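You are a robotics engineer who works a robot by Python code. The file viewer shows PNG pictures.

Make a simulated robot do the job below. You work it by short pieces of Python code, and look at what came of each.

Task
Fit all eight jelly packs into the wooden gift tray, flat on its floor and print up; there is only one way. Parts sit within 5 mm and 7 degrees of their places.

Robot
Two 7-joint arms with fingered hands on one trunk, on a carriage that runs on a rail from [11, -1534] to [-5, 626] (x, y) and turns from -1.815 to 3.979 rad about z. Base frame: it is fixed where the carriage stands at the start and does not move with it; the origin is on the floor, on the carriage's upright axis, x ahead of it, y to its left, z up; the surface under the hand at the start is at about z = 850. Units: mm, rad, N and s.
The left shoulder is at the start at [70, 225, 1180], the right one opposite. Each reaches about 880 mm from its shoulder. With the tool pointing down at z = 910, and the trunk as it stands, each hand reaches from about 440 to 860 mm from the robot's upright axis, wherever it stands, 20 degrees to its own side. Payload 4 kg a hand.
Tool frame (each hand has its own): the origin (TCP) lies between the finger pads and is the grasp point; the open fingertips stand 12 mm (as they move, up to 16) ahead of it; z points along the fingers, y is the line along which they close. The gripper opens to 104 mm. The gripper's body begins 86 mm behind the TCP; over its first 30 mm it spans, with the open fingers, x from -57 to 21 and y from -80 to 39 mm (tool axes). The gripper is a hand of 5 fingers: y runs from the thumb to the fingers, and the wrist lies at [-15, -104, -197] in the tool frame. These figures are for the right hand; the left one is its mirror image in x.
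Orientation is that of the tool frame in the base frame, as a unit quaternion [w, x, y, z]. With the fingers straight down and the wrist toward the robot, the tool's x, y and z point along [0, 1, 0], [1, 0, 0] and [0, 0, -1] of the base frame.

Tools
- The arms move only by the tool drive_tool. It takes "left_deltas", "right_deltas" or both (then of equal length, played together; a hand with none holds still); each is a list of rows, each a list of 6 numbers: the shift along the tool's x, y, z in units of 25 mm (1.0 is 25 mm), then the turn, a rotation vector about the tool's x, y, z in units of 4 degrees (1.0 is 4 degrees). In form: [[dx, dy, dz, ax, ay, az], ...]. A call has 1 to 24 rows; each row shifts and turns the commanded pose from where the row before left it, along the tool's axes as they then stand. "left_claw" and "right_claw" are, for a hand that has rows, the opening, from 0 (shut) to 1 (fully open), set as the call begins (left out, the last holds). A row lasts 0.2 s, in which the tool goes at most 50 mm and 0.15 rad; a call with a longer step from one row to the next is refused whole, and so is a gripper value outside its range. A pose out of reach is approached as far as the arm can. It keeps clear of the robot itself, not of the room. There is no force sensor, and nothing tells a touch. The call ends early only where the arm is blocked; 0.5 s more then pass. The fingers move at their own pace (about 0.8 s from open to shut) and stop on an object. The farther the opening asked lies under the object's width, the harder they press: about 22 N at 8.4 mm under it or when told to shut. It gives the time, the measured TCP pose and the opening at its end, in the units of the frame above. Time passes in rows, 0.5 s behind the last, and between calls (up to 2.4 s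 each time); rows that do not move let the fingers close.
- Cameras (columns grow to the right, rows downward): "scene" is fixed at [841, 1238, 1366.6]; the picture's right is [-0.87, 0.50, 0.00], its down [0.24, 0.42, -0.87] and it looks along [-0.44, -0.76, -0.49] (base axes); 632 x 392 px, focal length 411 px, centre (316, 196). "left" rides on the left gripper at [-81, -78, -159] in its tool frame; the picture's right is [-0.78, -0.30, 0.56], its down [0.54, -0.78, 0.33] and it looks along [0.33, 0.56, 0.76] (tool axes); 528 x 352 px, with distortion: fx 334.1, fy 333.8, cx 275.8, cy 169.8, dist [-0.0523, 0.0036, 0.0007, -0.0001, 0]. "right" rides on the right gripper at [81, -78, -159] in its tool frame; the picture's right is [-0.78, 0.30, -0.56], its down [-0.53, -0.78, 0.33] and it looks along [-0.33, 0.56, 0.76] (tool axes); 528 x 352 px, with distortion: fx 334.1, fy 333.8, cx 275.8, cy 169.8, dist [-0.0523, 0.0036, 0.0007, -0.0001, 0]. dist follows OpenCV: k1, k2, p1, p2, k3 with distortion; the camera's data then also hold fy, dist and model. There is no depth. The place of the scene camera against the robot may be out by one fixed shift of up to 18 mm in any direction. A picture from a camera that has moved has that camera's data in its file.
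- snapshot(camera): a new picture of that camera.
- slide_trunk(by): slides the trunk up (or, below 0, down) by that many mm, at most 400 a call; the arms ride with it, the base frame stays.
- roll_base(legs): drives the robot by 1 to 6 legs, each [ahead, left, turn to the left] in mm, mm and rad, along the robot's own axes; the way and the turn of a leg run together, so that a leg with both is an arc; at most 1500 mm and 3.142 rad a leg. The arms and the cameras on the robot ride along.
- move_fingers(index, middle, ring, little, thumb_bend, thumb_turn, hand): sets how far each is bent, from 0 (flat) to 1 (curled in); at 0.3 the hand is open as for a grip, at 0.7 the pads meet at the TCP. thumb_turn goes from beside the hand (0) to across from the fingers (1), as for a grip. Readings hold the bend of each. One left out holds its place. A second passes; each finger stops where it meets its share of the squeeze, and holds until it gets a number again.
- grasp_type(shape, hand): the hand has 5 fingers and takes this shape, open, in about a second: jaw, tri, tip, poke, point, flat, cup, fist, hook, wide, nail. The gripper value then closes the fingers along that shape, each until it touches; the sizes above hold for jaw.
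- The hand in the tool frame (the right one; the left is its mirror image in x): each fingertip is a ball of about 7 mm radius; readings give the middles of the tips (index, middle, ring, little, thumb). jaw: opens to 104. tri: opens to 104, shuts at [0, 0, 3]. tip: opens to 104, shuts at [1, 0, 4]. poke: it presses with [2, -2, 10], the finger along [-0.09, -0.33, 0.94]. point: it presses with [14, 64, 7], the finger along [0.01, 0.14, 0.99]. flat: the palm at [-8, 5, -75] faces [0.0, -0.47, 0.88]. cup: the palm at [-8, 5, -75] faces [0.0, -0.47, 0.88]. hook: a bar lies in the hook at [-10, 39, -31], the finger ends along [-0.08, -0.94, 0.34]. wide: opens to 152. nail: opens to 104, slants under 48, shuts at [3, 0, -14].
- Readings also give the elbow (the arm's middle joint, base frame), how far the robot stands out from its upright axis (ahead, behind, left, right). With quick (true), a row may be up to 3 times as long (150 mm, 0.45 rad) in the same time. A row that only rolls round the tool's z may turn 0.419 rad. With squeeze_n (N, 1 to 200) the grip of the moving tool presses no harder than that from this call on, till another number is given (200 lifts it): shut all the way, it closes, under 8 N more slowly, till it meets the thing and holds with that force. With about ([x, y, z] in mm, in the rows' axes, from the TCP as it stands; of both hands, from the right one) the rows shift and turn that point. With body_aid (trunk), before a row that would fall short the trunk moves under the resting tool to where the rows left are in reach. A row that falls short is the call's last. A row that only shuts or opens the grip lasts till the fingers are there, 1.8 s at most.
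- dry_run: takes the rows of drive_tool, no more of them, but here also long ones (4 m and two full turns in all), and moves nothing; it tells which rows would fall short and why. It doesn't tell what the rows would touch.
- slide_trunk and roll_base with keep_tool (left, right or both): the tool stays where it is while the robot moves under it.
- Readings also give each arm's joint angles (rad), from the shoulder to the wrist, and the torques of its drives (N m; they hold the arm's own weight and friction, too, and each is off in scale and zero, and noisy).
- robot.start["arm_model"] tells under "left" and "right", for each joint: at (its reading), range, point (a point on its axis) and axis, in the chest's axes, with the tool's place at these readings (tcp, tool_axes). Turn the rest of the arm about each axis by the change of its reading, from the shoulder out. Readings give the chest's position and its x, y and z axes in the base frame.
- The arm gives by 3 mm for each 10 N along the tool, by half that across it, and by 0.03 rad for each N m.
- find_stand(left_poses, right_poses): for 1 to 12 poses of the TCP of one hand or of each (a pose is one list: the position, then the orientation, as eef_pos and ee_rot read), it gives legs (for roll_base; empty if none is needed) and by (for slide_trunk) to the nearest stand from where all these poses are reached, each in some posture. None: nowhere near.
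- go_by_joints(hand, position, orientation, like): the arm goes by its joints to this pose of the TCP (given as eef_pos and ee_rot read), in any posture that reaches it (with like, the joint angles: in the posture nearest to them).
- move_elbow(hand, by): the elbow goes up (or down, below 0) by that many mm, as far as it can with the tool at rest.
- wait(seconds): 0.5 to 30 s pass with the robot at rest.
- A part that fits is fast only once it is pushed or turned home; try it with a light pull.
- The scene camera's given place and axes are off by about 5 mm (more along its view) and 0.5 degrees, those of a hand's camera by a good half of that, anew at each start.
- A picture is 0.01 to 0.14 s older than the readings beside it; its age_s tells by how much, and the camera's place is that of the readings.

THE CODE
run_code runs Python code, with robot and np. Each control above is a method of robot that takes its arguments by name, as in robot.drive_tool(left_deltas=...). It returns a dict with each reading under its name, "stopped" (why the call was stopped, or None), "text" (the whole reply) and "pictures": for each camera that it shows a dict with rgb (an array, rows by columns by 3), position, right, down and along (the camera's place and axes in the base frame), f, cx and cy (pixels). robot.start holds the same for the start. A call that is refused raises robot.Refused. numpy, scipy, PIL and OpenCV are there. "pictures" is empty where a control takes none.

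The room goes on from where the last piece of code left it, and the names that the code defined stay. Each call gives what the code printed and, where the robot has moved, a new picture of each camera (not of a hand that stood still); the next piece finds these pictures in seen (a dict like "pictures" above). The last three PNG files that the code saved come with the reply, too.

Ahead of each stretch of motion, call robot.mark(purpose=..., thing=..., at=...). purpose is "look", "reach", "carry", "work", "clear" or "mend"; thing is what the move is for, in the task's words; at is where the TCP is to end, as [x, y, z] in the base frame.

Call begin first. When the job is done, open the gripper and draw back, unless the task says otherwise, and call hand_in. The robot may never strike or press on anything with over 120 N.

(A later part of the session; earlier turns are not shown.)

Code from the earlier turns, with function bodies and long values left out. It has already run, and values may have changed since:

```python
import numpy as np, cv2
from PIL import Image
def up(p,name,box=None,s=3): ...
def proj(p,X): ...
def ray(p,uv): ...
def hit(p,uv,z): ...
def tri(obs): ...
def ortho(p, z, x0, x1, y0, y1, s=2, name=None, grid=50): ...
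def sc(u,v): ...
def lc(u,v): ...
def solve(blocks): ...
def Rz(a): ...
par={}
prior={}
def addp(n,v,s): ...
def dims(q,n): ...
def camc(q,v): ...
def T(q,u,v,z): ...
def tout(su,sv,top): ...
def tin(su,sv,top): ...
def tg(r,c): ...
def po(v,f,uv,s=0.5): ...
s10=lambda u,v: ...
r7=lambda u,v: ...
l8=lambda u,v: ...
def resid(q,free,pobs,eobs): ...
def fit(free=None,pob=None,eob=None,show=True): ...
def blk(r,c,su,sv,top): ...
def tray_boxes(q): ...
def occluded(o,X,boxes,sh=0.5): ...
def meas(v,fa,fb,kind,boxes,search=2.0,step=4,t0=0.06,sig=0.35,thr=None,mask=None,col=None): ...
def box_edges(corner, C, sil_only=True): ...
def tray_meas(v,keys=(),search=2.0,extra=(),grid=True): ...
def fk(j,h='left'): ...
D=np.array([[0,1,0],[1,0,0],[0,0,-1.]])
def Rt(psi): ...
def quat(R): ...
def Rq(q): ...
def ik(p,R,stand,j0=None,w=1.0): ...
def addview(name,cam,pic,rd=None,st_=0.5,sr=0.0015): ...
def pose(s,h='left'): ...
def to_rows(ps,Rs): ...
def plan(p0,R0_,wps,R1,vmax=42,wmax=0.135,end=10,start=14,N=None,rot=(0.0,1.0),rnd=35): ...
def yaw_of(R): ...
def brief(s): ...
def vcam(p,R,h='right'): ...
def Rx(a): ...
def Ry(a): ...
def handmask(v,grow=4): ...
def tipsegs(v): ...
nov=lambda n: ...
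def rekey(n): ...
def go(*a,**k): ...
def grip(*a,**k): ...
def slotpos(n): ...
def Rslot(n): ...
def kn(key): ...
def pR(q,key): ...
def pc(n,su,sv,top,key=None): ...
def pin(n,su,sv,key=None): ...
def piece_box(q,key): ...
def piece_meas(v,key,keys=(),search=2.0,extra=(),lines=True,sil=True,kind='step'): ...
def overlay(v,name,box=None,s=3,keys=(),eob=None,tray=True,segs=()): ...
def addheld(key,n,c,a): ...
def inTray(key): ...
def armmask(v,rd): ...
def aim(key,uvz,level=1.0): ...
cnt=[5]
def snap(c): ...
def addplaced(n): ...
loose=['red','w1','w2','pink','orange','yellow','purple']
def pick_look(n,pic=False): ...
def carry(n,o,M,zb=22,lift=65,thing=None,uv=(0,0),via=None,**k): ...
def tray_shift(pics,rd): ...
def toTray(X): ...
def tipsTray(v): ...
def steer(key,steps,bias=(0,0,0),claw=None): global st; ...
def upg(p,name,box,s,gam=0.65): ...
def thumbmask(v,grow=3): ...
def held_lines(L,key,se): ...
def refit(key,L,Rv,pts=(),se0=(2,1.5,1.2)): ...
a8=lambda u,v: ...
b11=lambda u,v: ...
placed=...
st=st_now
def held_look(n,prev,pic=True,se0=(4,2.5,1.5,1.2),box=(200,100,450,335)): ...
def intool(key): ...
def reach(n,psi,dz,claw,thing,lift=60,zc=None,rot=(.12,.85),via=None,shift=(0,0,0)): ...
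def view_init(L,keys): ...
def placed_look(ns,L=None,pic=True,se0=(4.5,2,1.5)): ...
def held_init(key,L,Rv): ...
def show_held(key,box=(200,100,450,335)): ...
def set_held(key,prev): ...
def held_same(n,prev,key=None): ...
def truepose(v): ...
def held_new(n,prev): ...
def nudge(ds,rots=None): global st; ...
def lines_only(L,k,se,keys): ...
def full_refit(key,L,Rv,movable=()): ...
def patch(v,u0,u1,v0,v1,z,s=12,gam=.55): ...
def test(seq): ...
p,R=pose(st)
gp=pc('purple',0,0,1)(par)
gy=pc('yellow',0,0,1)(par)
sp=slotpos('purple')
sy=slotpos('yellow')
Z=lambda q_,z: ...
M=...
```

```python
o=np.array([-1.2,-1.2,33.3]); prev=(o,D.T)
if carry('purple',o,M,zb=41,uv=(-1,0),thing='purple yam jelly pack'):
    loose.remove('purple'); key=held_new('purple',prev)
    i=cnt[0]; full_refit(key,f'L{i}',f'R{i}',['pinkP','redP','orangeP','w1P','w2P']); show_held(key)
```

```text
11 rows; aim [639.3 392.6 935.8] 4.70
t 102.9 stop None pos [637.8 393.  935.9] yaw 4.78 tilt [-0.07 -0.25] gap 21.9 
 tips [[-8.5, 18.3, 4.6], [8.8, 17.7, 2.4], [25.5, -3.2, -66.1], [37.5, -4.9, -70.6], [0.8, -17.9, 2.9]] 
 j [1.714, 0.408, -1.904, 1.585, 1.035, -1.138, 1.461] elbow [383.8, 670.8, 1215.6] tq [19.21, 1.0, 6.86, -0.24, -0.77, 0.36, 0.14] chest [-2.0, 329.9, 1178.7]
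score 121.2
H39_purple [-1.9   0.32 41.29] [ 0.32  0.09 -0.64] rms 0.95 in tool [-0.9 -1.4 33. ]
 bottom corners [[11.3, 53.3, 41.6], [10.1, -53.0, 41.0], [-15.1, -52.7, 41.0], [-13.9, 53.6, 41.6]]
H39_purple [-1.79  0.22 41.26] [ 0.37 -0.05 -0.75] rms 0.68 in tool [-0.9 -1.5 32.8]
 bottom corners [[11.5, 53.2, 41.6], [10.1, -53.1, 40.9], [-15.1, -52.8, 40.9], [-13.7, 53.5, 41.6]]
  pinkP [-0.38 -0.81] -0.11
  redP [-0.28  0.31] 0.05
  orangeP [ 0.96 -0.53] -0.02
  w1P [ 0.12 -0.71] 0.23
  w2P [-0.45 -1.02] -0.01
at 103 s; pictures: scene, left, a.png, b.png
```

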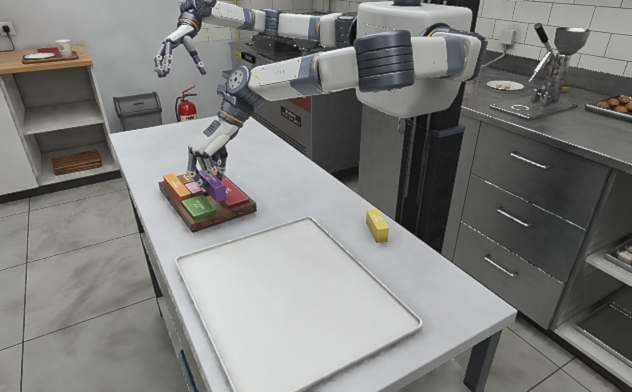

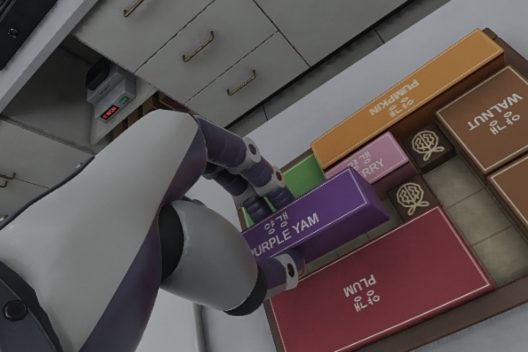

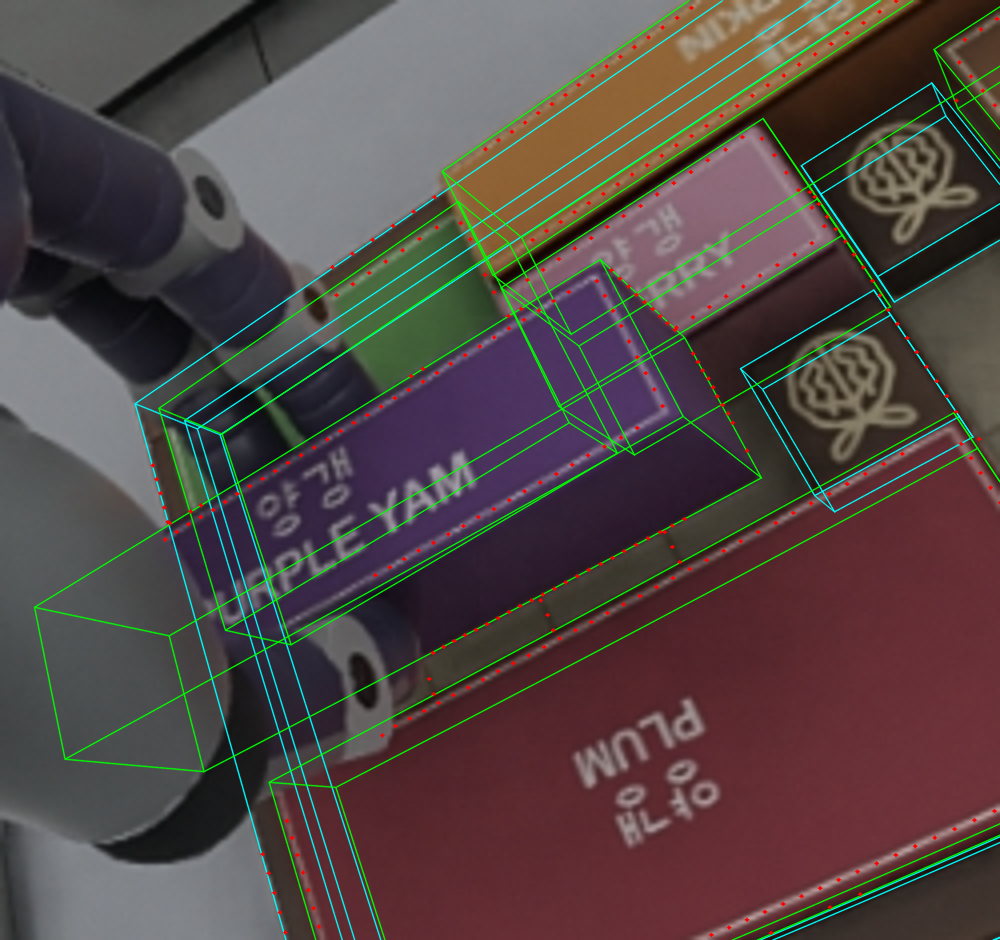

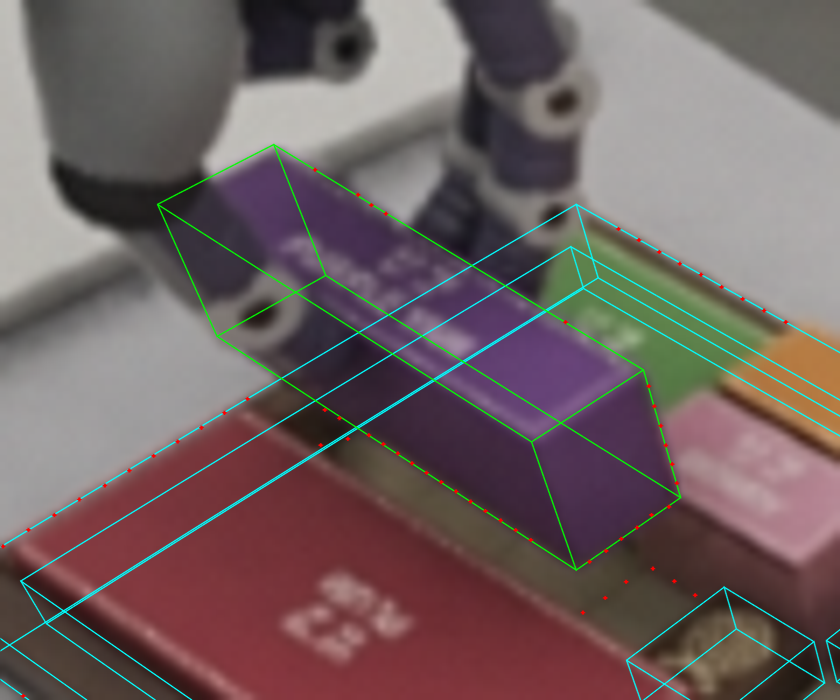

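```python
prev=intool(key)
steer(key,[((-1.5,0.1,38),.8),((-1.2,0,32),1),((0.0,0,27.5),1),((0.4,0,23),1),((0.3,0,18),1)])
key=held_same('purple',prev); i=cnt[0]
for k in ('x','y','z','a'): prior[f'{key}_{k}']=(par[f'{key}_{k}'],3 if k!='a' else .05)
full_refit(key,f'L{i}',f'R{i}',['pinkP']); show_held(key)
Image.fromarray(np.hstack([patch(f'L{i}',-20,25,-28,15,14),patch(f'L{i}',-20,25,-28,15,par[key+'_z']-par['zt']-par['hf']),patch('L5',-20,25,-28,15,14)])).save('c.png')
```

```text
aim [639.9 393.2 912.6]
t 104.4 stop None pos [639.7 392.5 912.6] yaw 5.27 tilt [-0.15 -0.17] gap 21.9 
 tips [[-8.5, 18.3, 4.6], [8.8, 17.7, 2.4], [25.5, -3.2, -66.1], [37.5, -4.9, -70.6], [0.8, -17.9, 2.9]] 
 j [1.669, 0.398, -1.915, 1.564, 0.99, -1.119, 1.485] elbow [385.4, 665.8, 1203.8] tq [19.51, 1.19, 6.91, -0.03, -0.75, 0.29, 0.14] chest [-2.0, 329.5, 1178.6]
H40_purple [ 0.36  0.62 17.11] [ 0.3  -0.07 -0.28] line residuals px [-0.08, -0.07, 0.23] tips [[20.2, 47.3, 45.3], [19.5, 64.7, 47.5], [-16.0, 56.4, 47.0]]
H40_purple [ 0.86  0.63 16.73] [ 0.26 -0.52 -0.5 ] rms 0.81 in tool [-0.8 -1.1 33.2]
 bottom corners [[13.9, 53.7, 17.1], [13.0, -52.6, 16.6], [-12.2, -52.4, 16.4], [-11.3, 53.9, 16.9]]
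  pinkP [0.09 0.68] -1.69
at 104 s; pictures: scene, left, a.png, b.png, c.png
```

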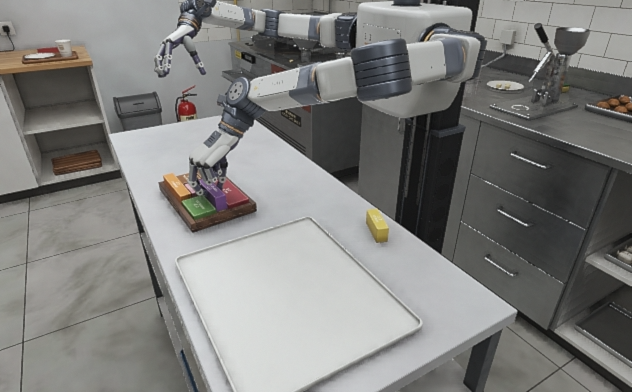

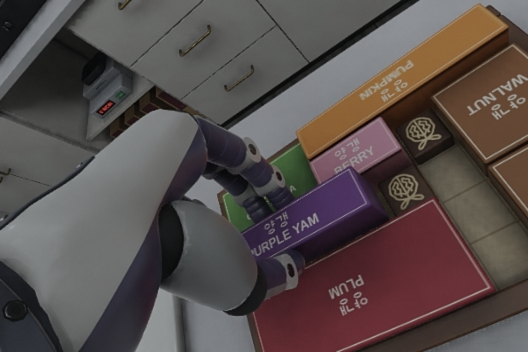

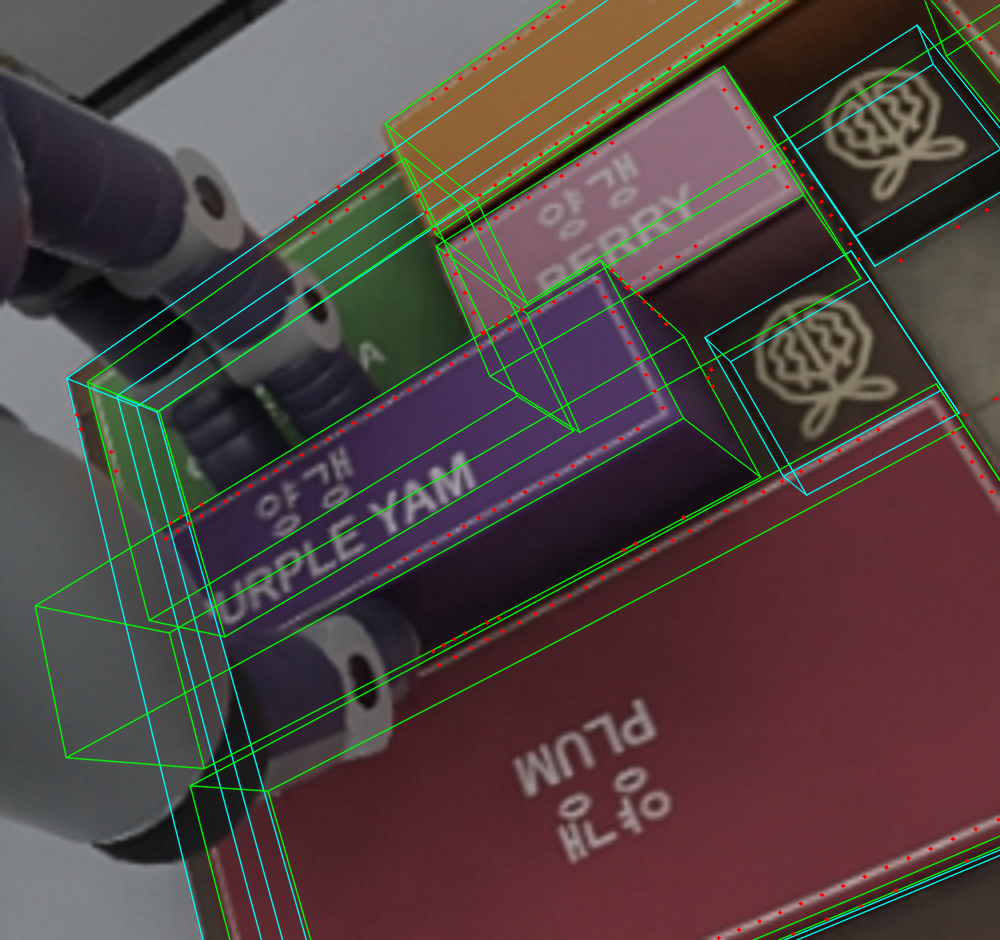

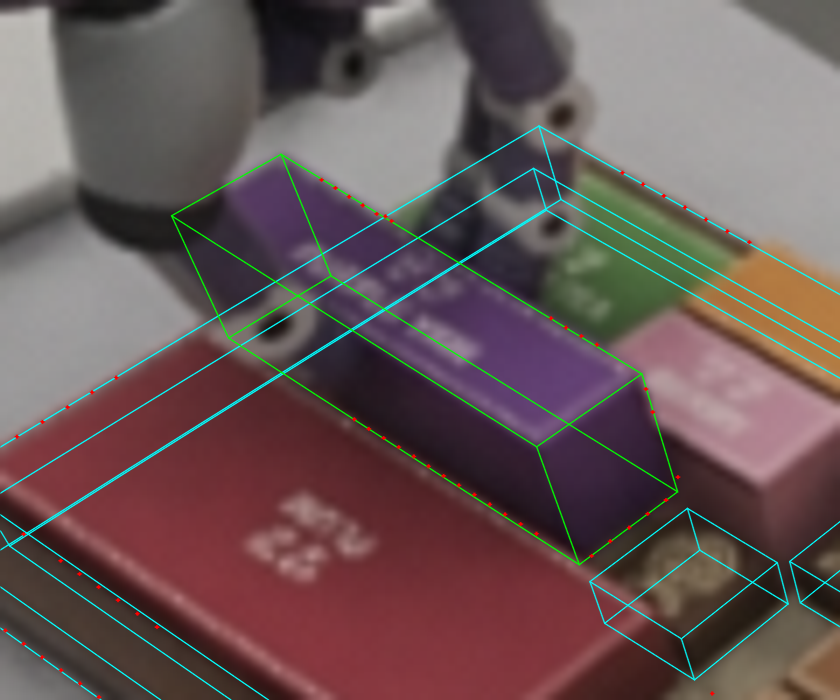

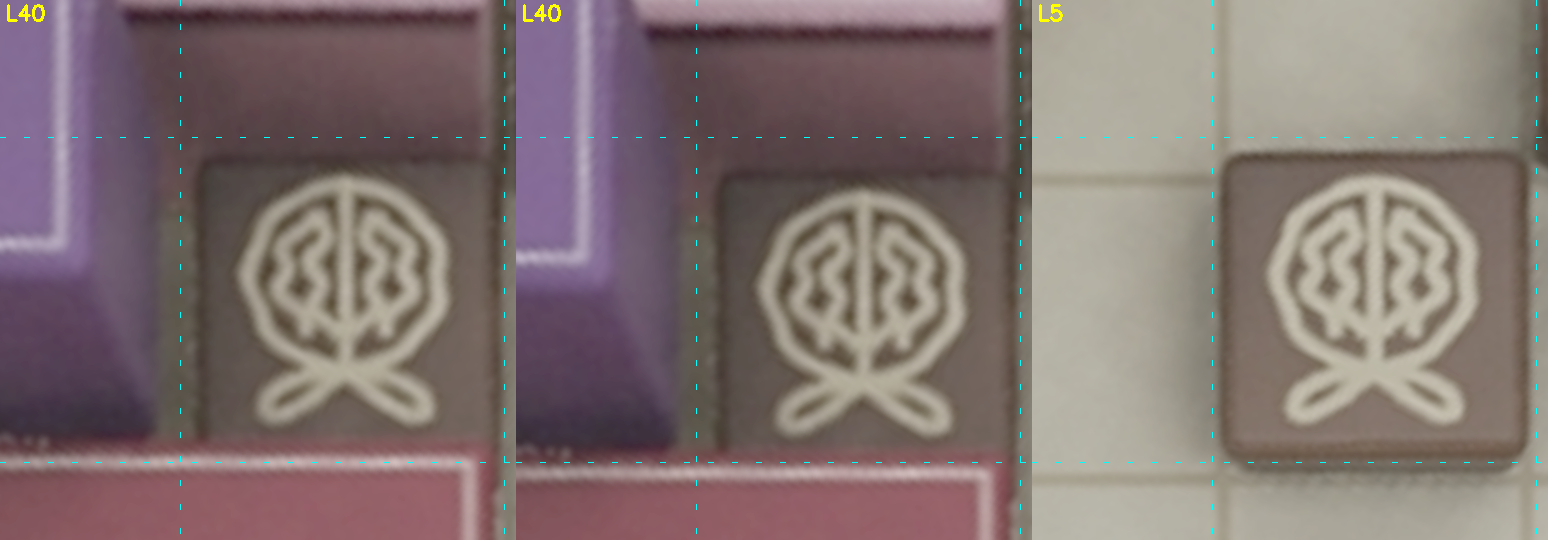

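```python
prev=intool(key)
nudge([(-0.2,-0.8,0),(0,-0.1,-1.5),(0,0,-2.2),(0,0,-2.5)],[(0,0,.3),(0,0,0),(0,0,0),(0,0,0)])
key=held_same('purple',prev)
```

```text
t 105.6 stop None pos [639.8 392.4 907.2] yaw 5.68 tilt [-0.07 -0.25] gap 21.5 
 tips [[-8.5, 18.3, 4.6], [8.8, 17.7, 2.4], [25.5, -3.2, -66.1], [37.5, -4.9, -70.6], [0.8, -17.9, 2.9]] 
 j [1.656, 0.393, -1.915, 1.557, 0.979, -1.122, 1.499] elbow [387.2, 664.1, 1200.4] tq [19.19, 0.71, 6.32, -0.31, -0.58, 0.08, 0.12] chest [-2.3, 329.4, 1178.7]
H41_purple [ 0.41 -0.27 11.24] [ 0.34 -0.55 -0.  ] line residuals px [-0.67, 1.6, 1.27] tips [[19.9, 46.5, 39.8], [19.0, 63.8, 42.0], [-16.4, 55.2, 41.5]]
at 106 s; pictures: scene, left, a.png, b.png
```

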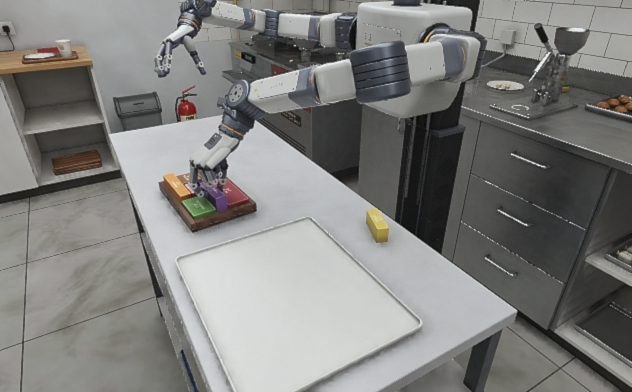

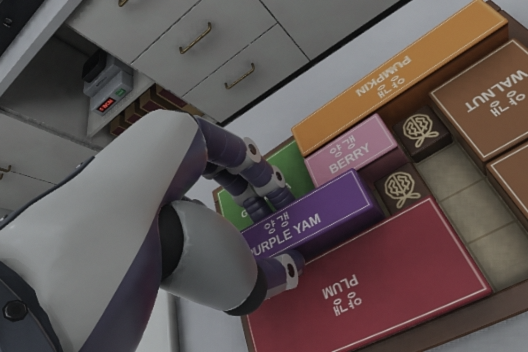

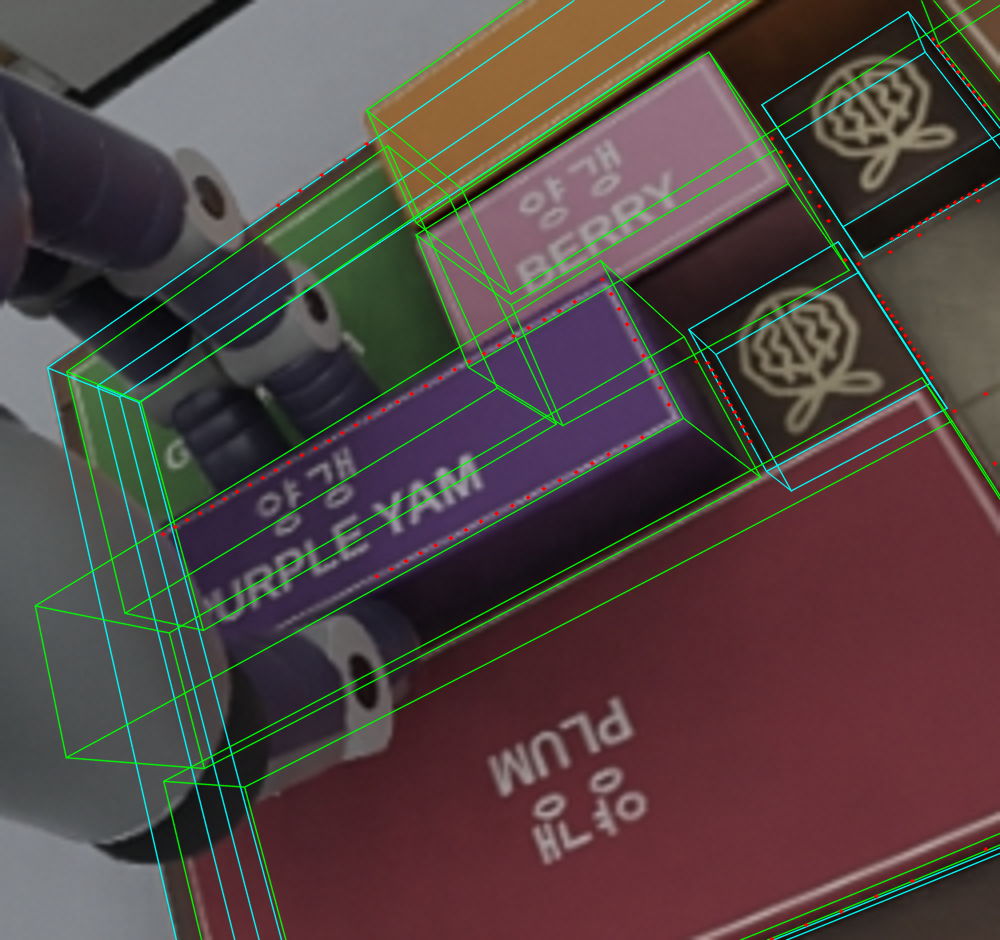

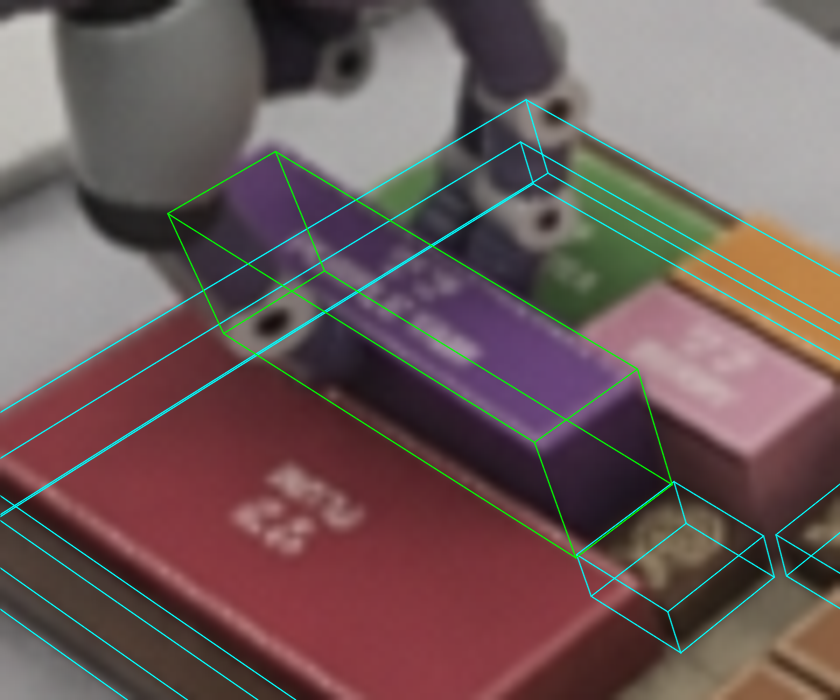

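```python
i=cnt[0]
for k in ('x','y','z','a'): prior[f'{key}_{k}']=(par[f'{key}_{k}'],3 if k!='a' else .05)
par[key+'_r0']+=np.radians(2.5); par[key+'_y']+=1.2
for se in (3,2): fit(free=[m for m in par if m.startswith(key+'_')],pob=[],eob=held_lines(f'L{i}',key,se)+piece_meas(f'R{i}',key,placed+[key],search=1.5,lines=False),show=False)
full_refit(key,f'L{i}',f'R{i}',['pinkP']); show_held(key)
Image.fromarray(np.hstack([patch(f'L{i}',-20,25,-28,15,14),patch(f'L{i}',-20,25,-28,15,9)])).save('c.png')
```

```text
H41_purple [ 0.43  1.6  11.27] [ 4.   -0.49 -0.01] rms 0.90 in tool [ 1.1 -1.  33.3]
 bottom corners [[13.0, 54.6, 15.1], [13.1, -51.4, 7.7], [-12.2, -51.4, 7.5], [-12.2, 54.6, 14.9]]
  pinkP [-0.52  0.74] -3.91
at 106 s; pictures: a.png, b.png, c.png
```

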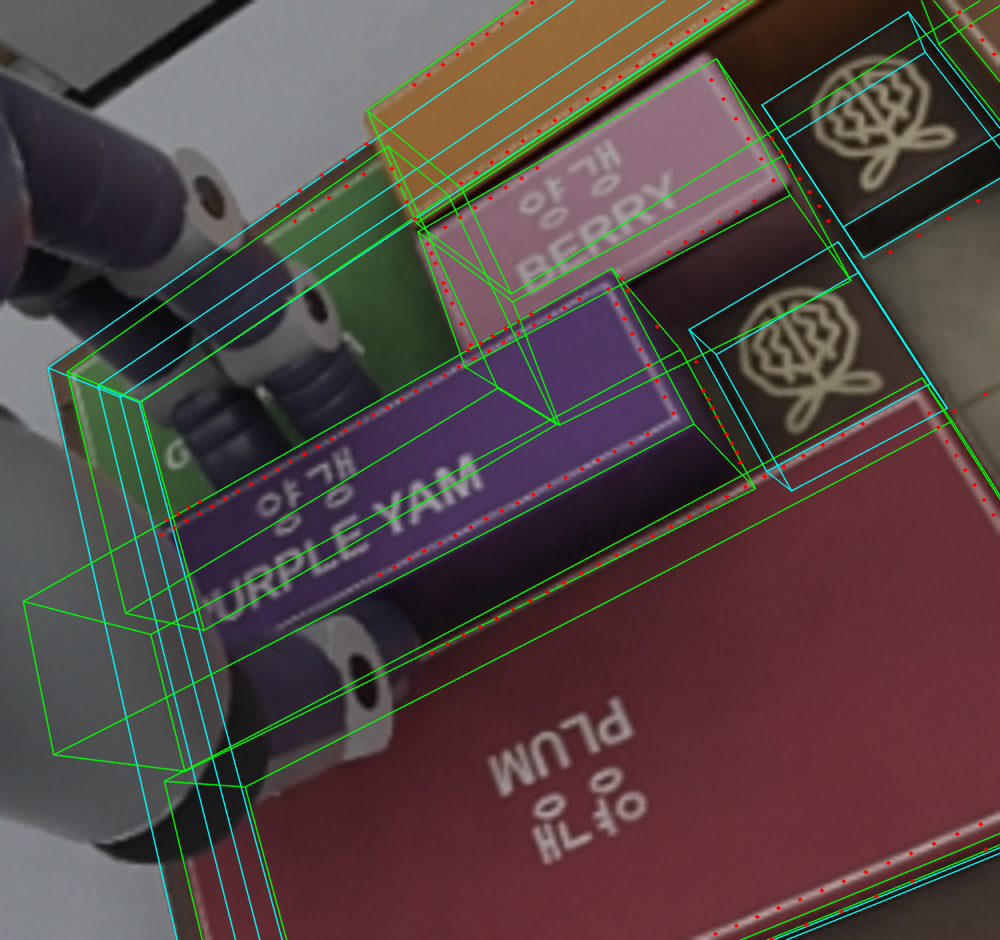

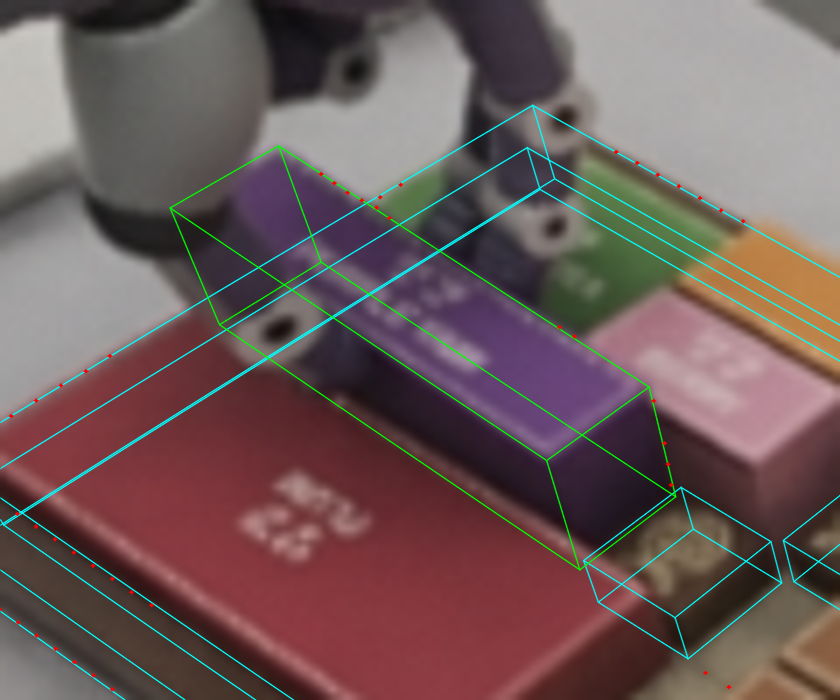

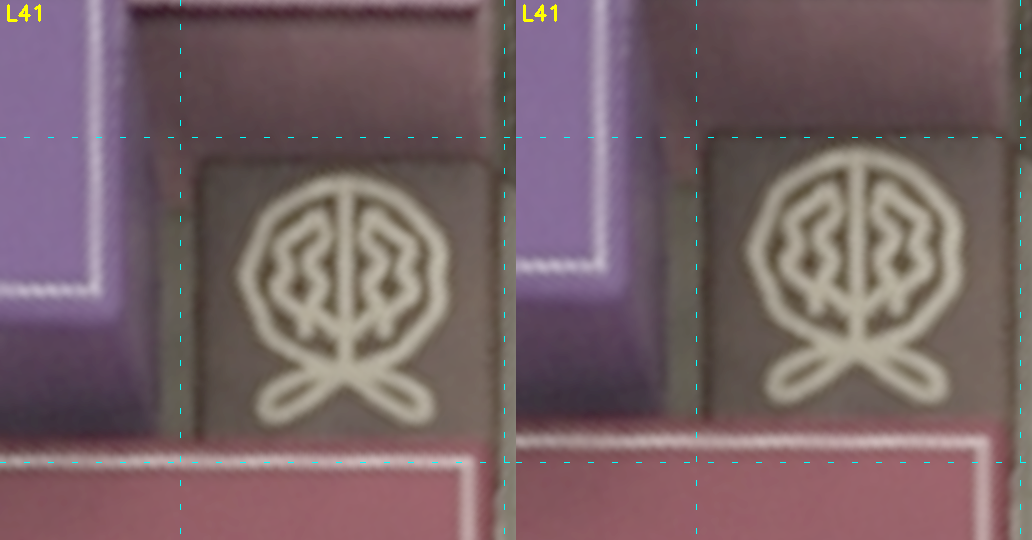

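```python
robot.mark(purpose='mend',thing='purple yam jelly pack',at=list(slotpos('purple')+[0,0,40]))
prev=intool(key)
steer(key,[((0.4,0.8,12.3),0),((0.4,-0.5,12.3),0),((0.4,-0.8,11.3),.25),((0.4,-0.8,9.5),.6),((0.4,-0.6,7.5),.9)],bias=np.array([0,0,0.6]))
key=held_same('purple',prev)
```

```text
aim [640.  392.4 904. ]
t 107.1 stop None pos [639.3 392.3 903.6] yaw 5.84 tilt [-0.2  -3.98] gap 22.4 
 tips [[-8.8, 17.5, 4.1], [9.4, 17.8, 3.7], [25.5, -3.2, -66.1], [37.5, -4.9, -70.6], [0.4, -18.5, 2.0]] 
 j [1.646, 0.428, -1.915, 1.573, 0.977, -1.059, 1.522] elbow [384.4, 678.9, 1196.1] tq [18.97, 0.74, 7.09, -0.29, -0.59, 0.52, 0.08] chest [-2.8, 327.5, 1179.9]
H42_purple [0.12 0.23 8.07] [ 0.08 -0.08  0.03] line residuals px [1.04, -0.89, -2.03] tips [[19.0, 46.9, 37.7], [19.0, 65.0, 36.8], [-17.1, 55.6, 39.5]]
at 107 s; pictures: scene, left, a.png, b.png
```

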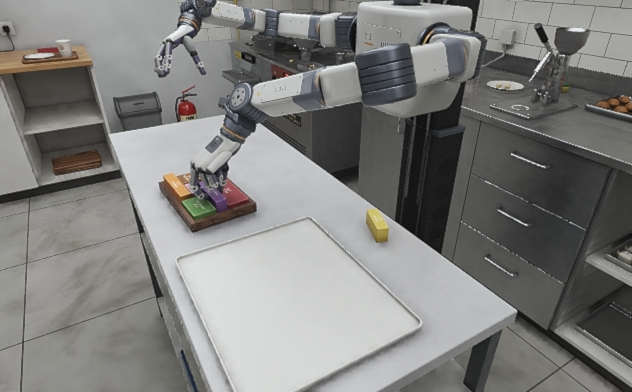

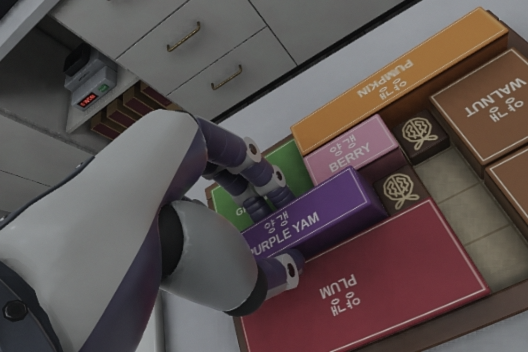

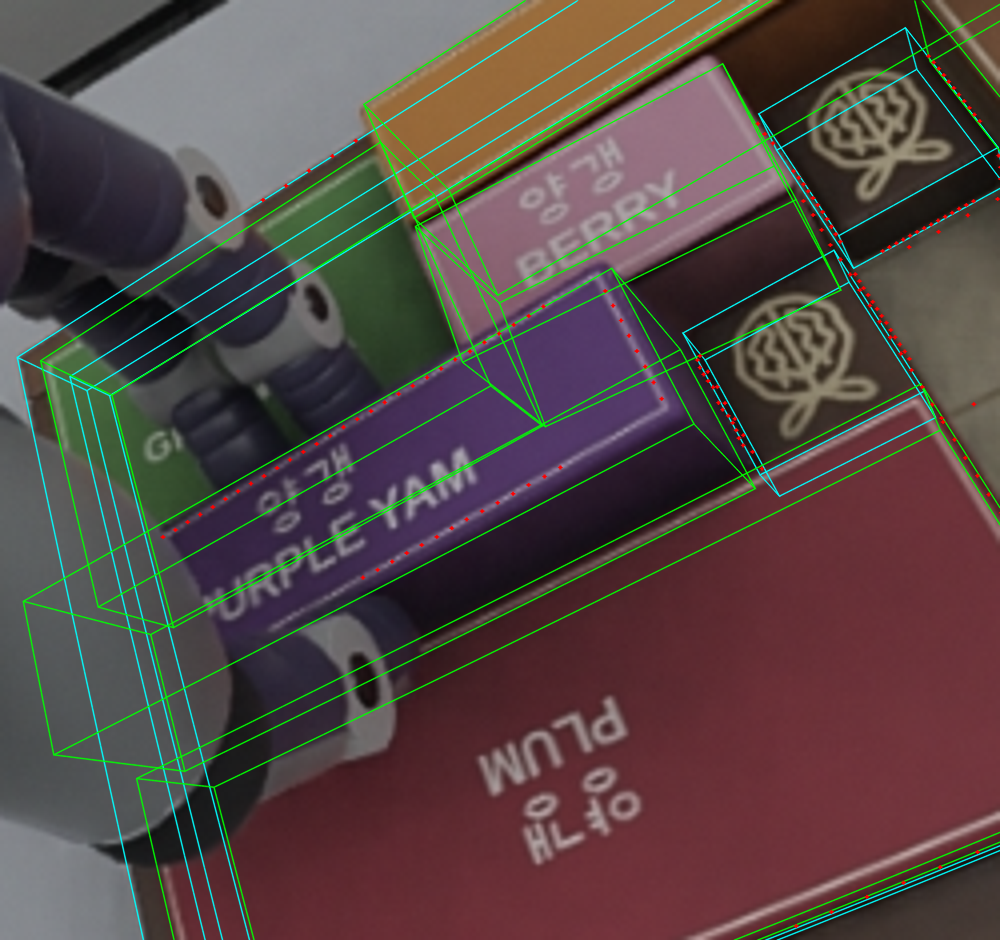

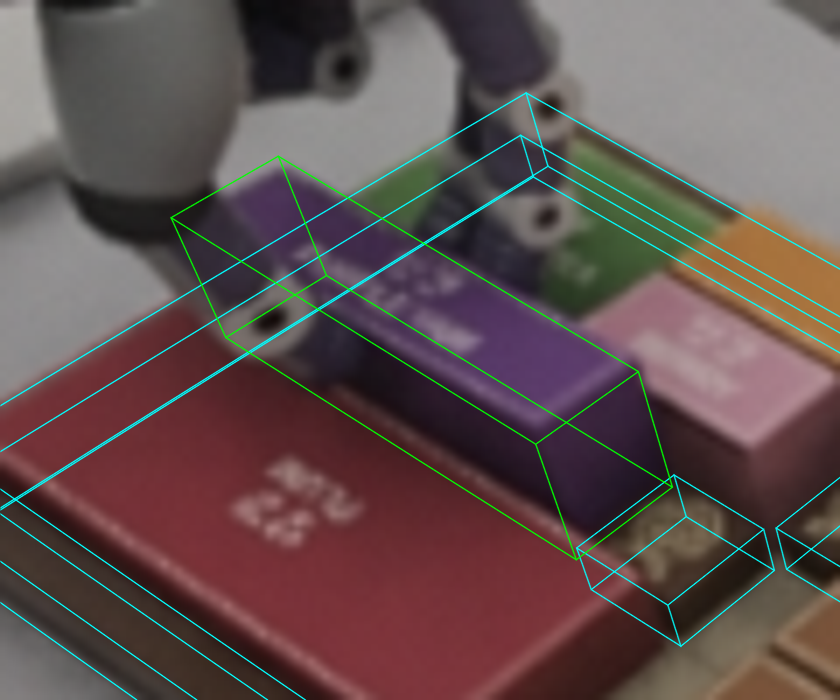

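```python
c=slotpos('pink')+Rz(par['tyaw'])@[-0.2,0.5,0]; par['pinkP_x'],par['pinkP_y']=c[:2]; par['pinkP_a']=par['tyaw']
set_held(key,intool('H40_purple')); i=cnt[0]
for k in ('x','y','z','a'): prior[f'{key}_{k}']=(par[f'{key}_{k}'],3 if k!='a' else .05)
full_refit(key,f'L{i}',f'R{i}',[]); show_held(key)
```

```text
H42_purple [ 0.08 -1.49  7.79] [-2.87  1.18  0.28] rms 0.74 in tool [-0.6 -1.1 33.7]
 bottom corners [[12.4, 51.7, 4.9], [13.0, -54.5, 10.2], [-12.2, -54.6, 10.7], [-12.8, 51.5, 5.4]]
at 107 s; pictures: a.png, b.png
```

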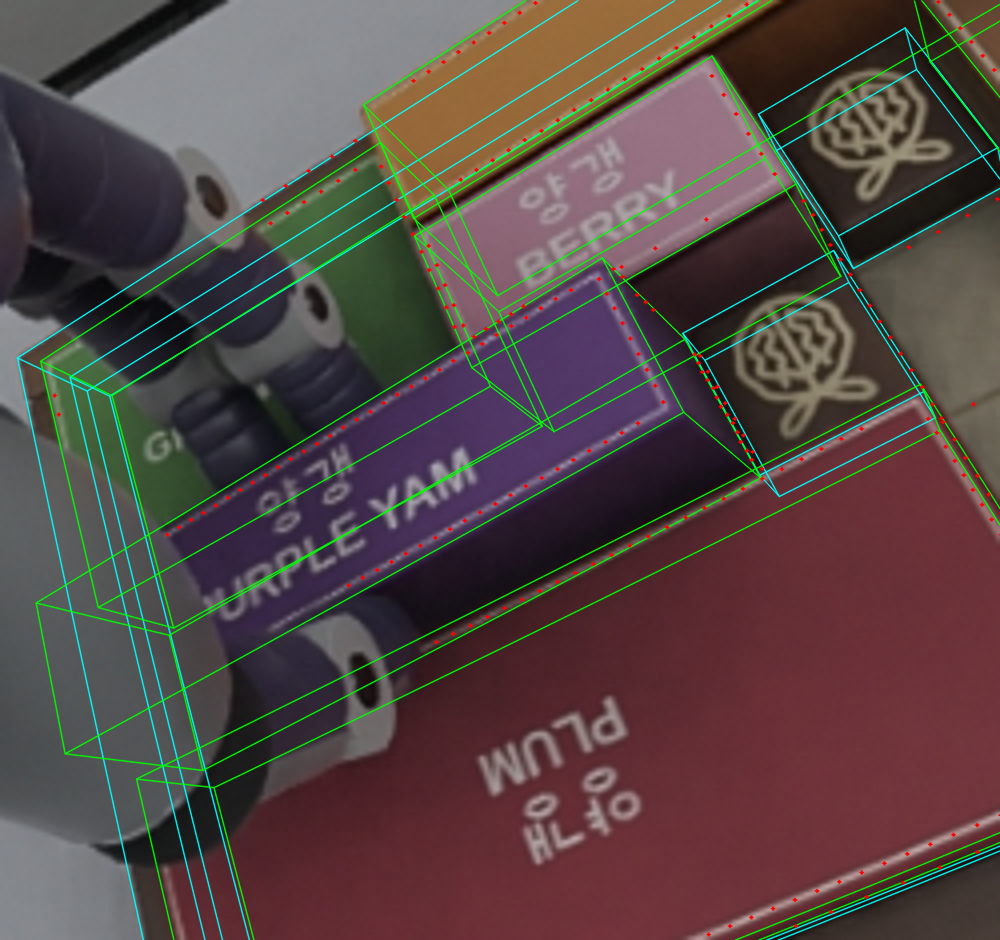

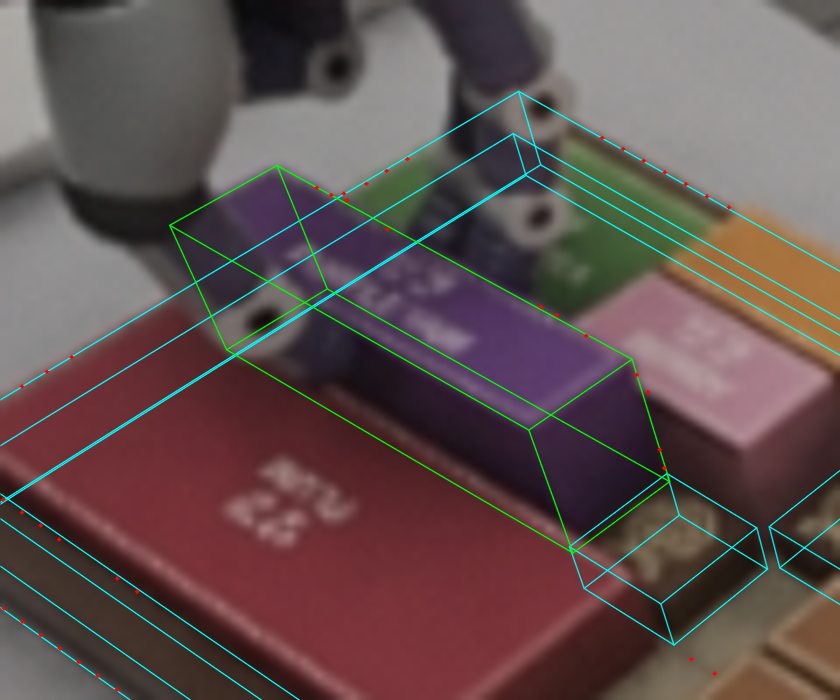

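```python
robot.mark(purpose='carry',thing='purple yam jelly pack',at=list(slotpos('purple')+[0,0,35]))
steer(key,[((0.1,-0.8,6.3),.4),((0.2,-0.4,4.3),.8),((0.2,-0.3,2.6),1),((0.2,-0.3,1.6),1)])
robot.mark(purpose='clear',thing='purple yam jelly pack',at=list(slotpos('purple')+[0,0,95]))
grip(35/104)
placed_look(['purple'],se0=(3,2,1.5))
```

```text
aim [638.8 391.7 897.5]
t 108.1 stop None pos [639.3 392.5 899.5] yaw 5.35 tilt [ 1.02 -0.93] gap 21.7 
 tips [[-8.4, 17.8, 4.5], [9.4, 17.8, 3.7], [25.5, -3.2, -66.1], [37.5, -4.9, -70.6], [-0.2, -18.1, 3.1]] 
 j [1.644, 0.396, -1.934, 1.566, 0.939, -1.093, 1.532] elbow [386.9, 670.4, 1196.5] tq [19.21, 0.19, 6.17, 0.0, -0.58, 0.17, 0.11] chest [-3.1, 327.5, 1179.9]
t 109.5 stop None pos [639.2 392.4 899.6] yaw 5.43 tilt [ 0.86 -0.93] gap 37.6 
 tips [[-9.4, 25.2, 4.0], [8.7, 27.5, 4.1], [26.0, -6.3, -59.5], [37.2, -7.9, -62.8], [-0.6, -26.7, 3.2]] 
 j [1.644, 0.396, -1.932, 1.566, 0.941, -1.093, 1.531] elbow [386.9, 670.4, 1196.5] tq [17.58, 0.8, 5.47, 0.1, -0.12, 0.19, 0.01] chest [-3.2, 327.4, 1179.9]
purpleP [ 1.26 -1.08] yaw 0.08
L43 rms 0.99 view [ 1.1 -0.1  0.4] tips [[26.8, 45.1, 32.1], [28.9, 63.2, 31.6], [-25.2, 53.3, 31.8]]
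at 109 s; pictures: scene, left, a.png
```

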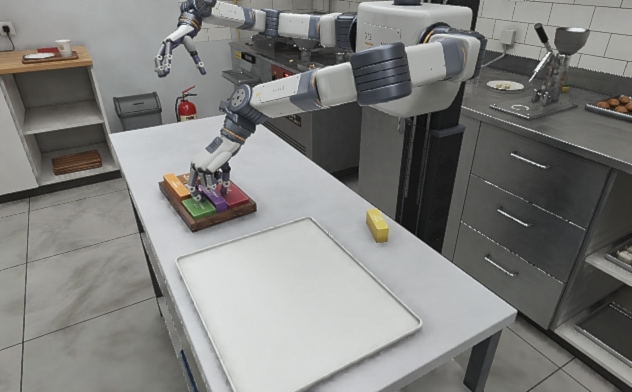

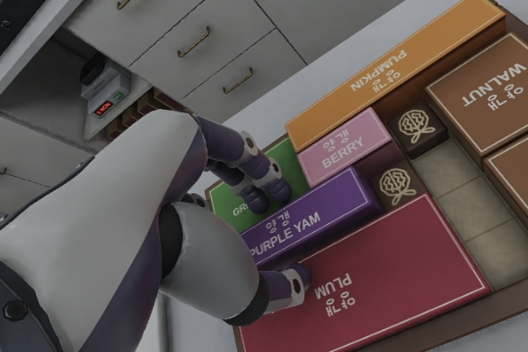

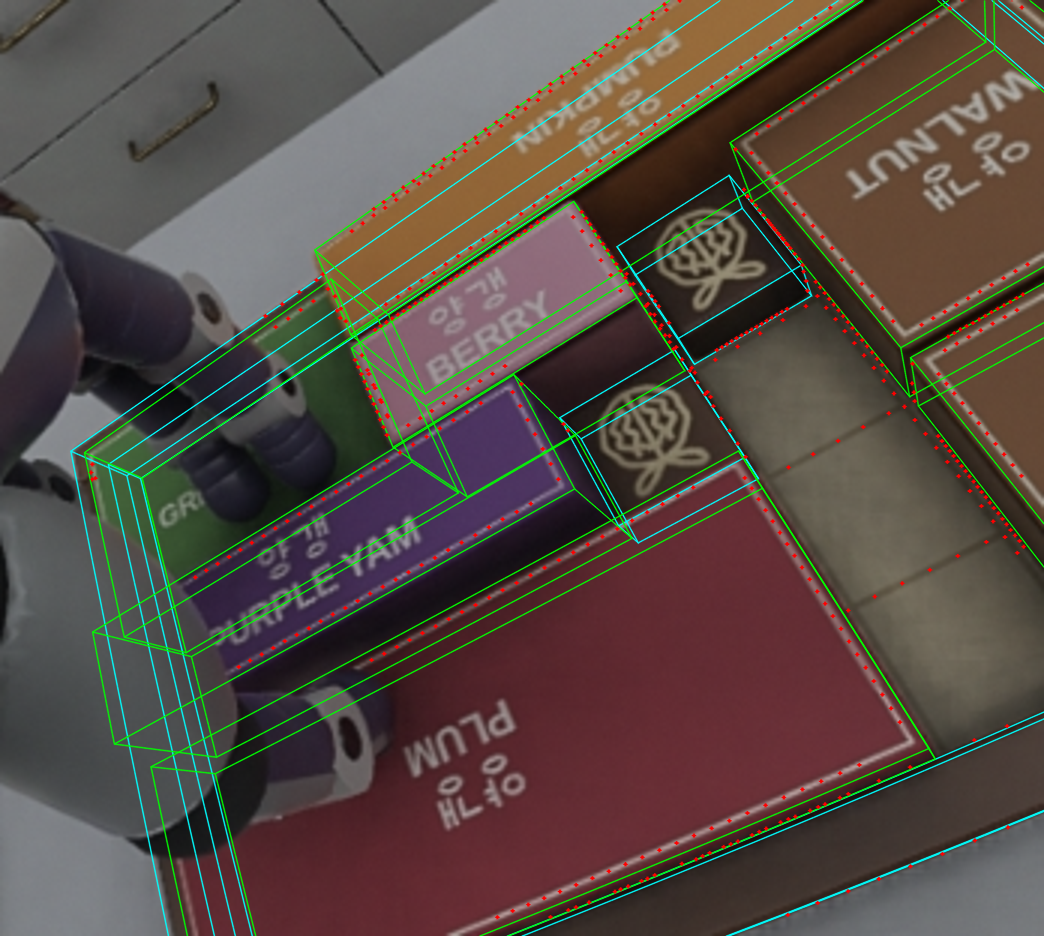

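```python
if reach('yellow',np.degrees(par['yellow_a']),0.5,44,'yellow jelly pack',lift=50):
    o,M,e=pick_look('yellow',True)
    if e<1 and np.abs(o[:2]).max()<3.5 and 32.8<o[2]<35.0: grip(17/104,18)
```

```text
16 rows; aim [358.8 658.8 886.7] -19.93
t 113.2 stop None pos [359.7 659.2 882.9] yaw -20.11 tilt [-0.25 -0.04] gap 44.2 
 tips [[-9.3, 29.2, 3.3], [9.4, 28.9, 3.7], [25.3, -7.6, -55.7], [35.7, -7.4, -63.1], [-0.6, -29.5, 3.0]] 
 j [1.81, 1.796, -2.194, 2.417, 0.958, -0.759, 0.469] elbow [11.6, 886.4, 1152.9] tq [2.88, -1.57, 5.33, 3.2, -0.06, 0.88, 0.05] chest [-1.7, 328.4, 1180.8]
yellow in tool [-0.8 -1.3 31. ] yaw diff 0.18 rms 0.39 118 view [-0.8 -0.2  1.2]
at 113 s; pictures: scene, left, a.png
```

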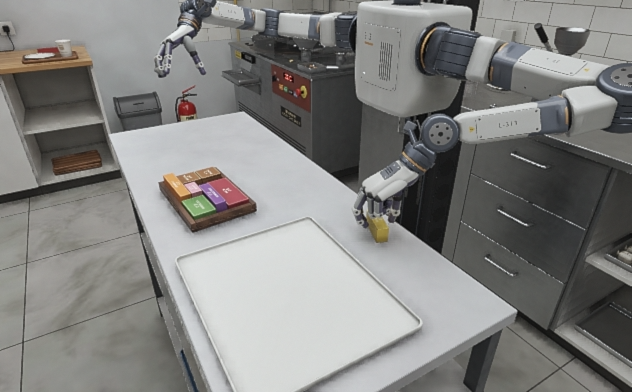

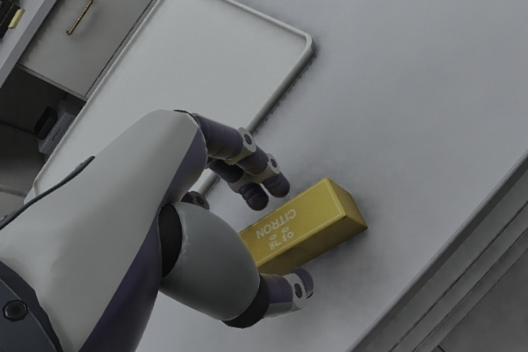

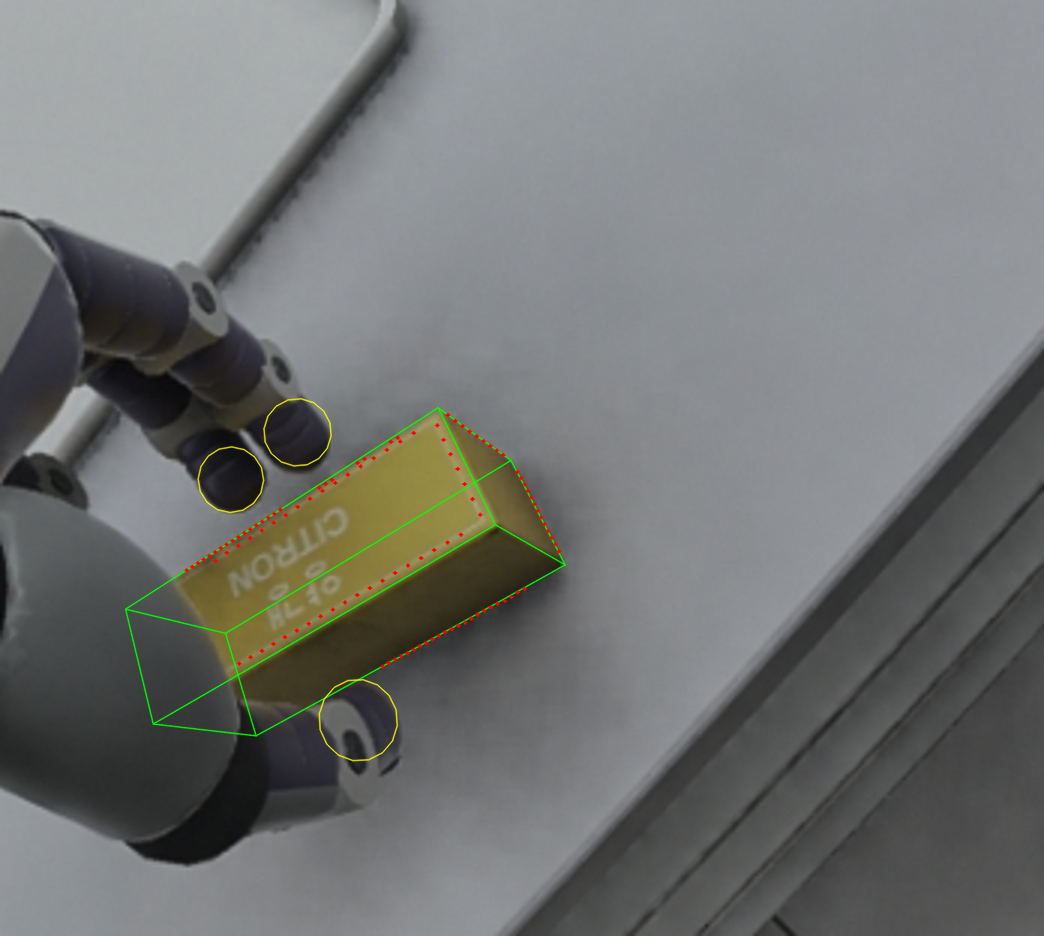

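```python
nudge([(0,0,2.9)])
o,M,e=pick_look('yellow',False)
if e<1 and np.abs(o[:2]).max()<3.5 and 32.6<o[2]<35.0: grip(17/104,18)
```

```text
t 113.7 stop None pos [359.5 659.2 886.6] yaw -20.11 tilt [-0.25 -0.04] gap 44.2 
 tips [[-9.3, 29.2, 3.3], [9.4, 28.9, 3.7], [25.3, -7.6, -55.7], [35.7, -7.4, -63.1], [-0.6, -29.5, 3.0]] 
 j [1.812, 1.794, -2.183, 2.421, 0.969, -0.768, 0.468] elbow [13.4, 891.0, 1156.8] tq [3.71, -1.61, 5.26, 3.13, -0.03, 0.77, 0.06] chest [-1.8, 328.4, 1180.8]
yellow in tool [-0.5 -2.2 34.2] yaw diff 0.18 rms 0.40 117 view [ 0.3 -0.7  1.6]
t 114.9 stop None pos [359.5 659.3 886.4] yaw -20.11 tilt [-0.25 -0.04] gap 22.9 
 tips [[-7.8, 18.0, 4.0], [9.6, 17.5, 2.8], [23.6, -7.6, -59.8], [36.2, -6.9, -66.2], [0.1, -18.4, 2.6]] 
 j [1.812, 1.794, -2.185, 2.421, 0.969, -0.768, 0.468] elbow [12.9, 888.4, 1153.7] tq [3.28, -2.09, 5.33, 3.02, -0.04, 0.89, 0.06] chest [-1.8, 328.4, 1180.8]
at 115 s; pictures: scene, left
```

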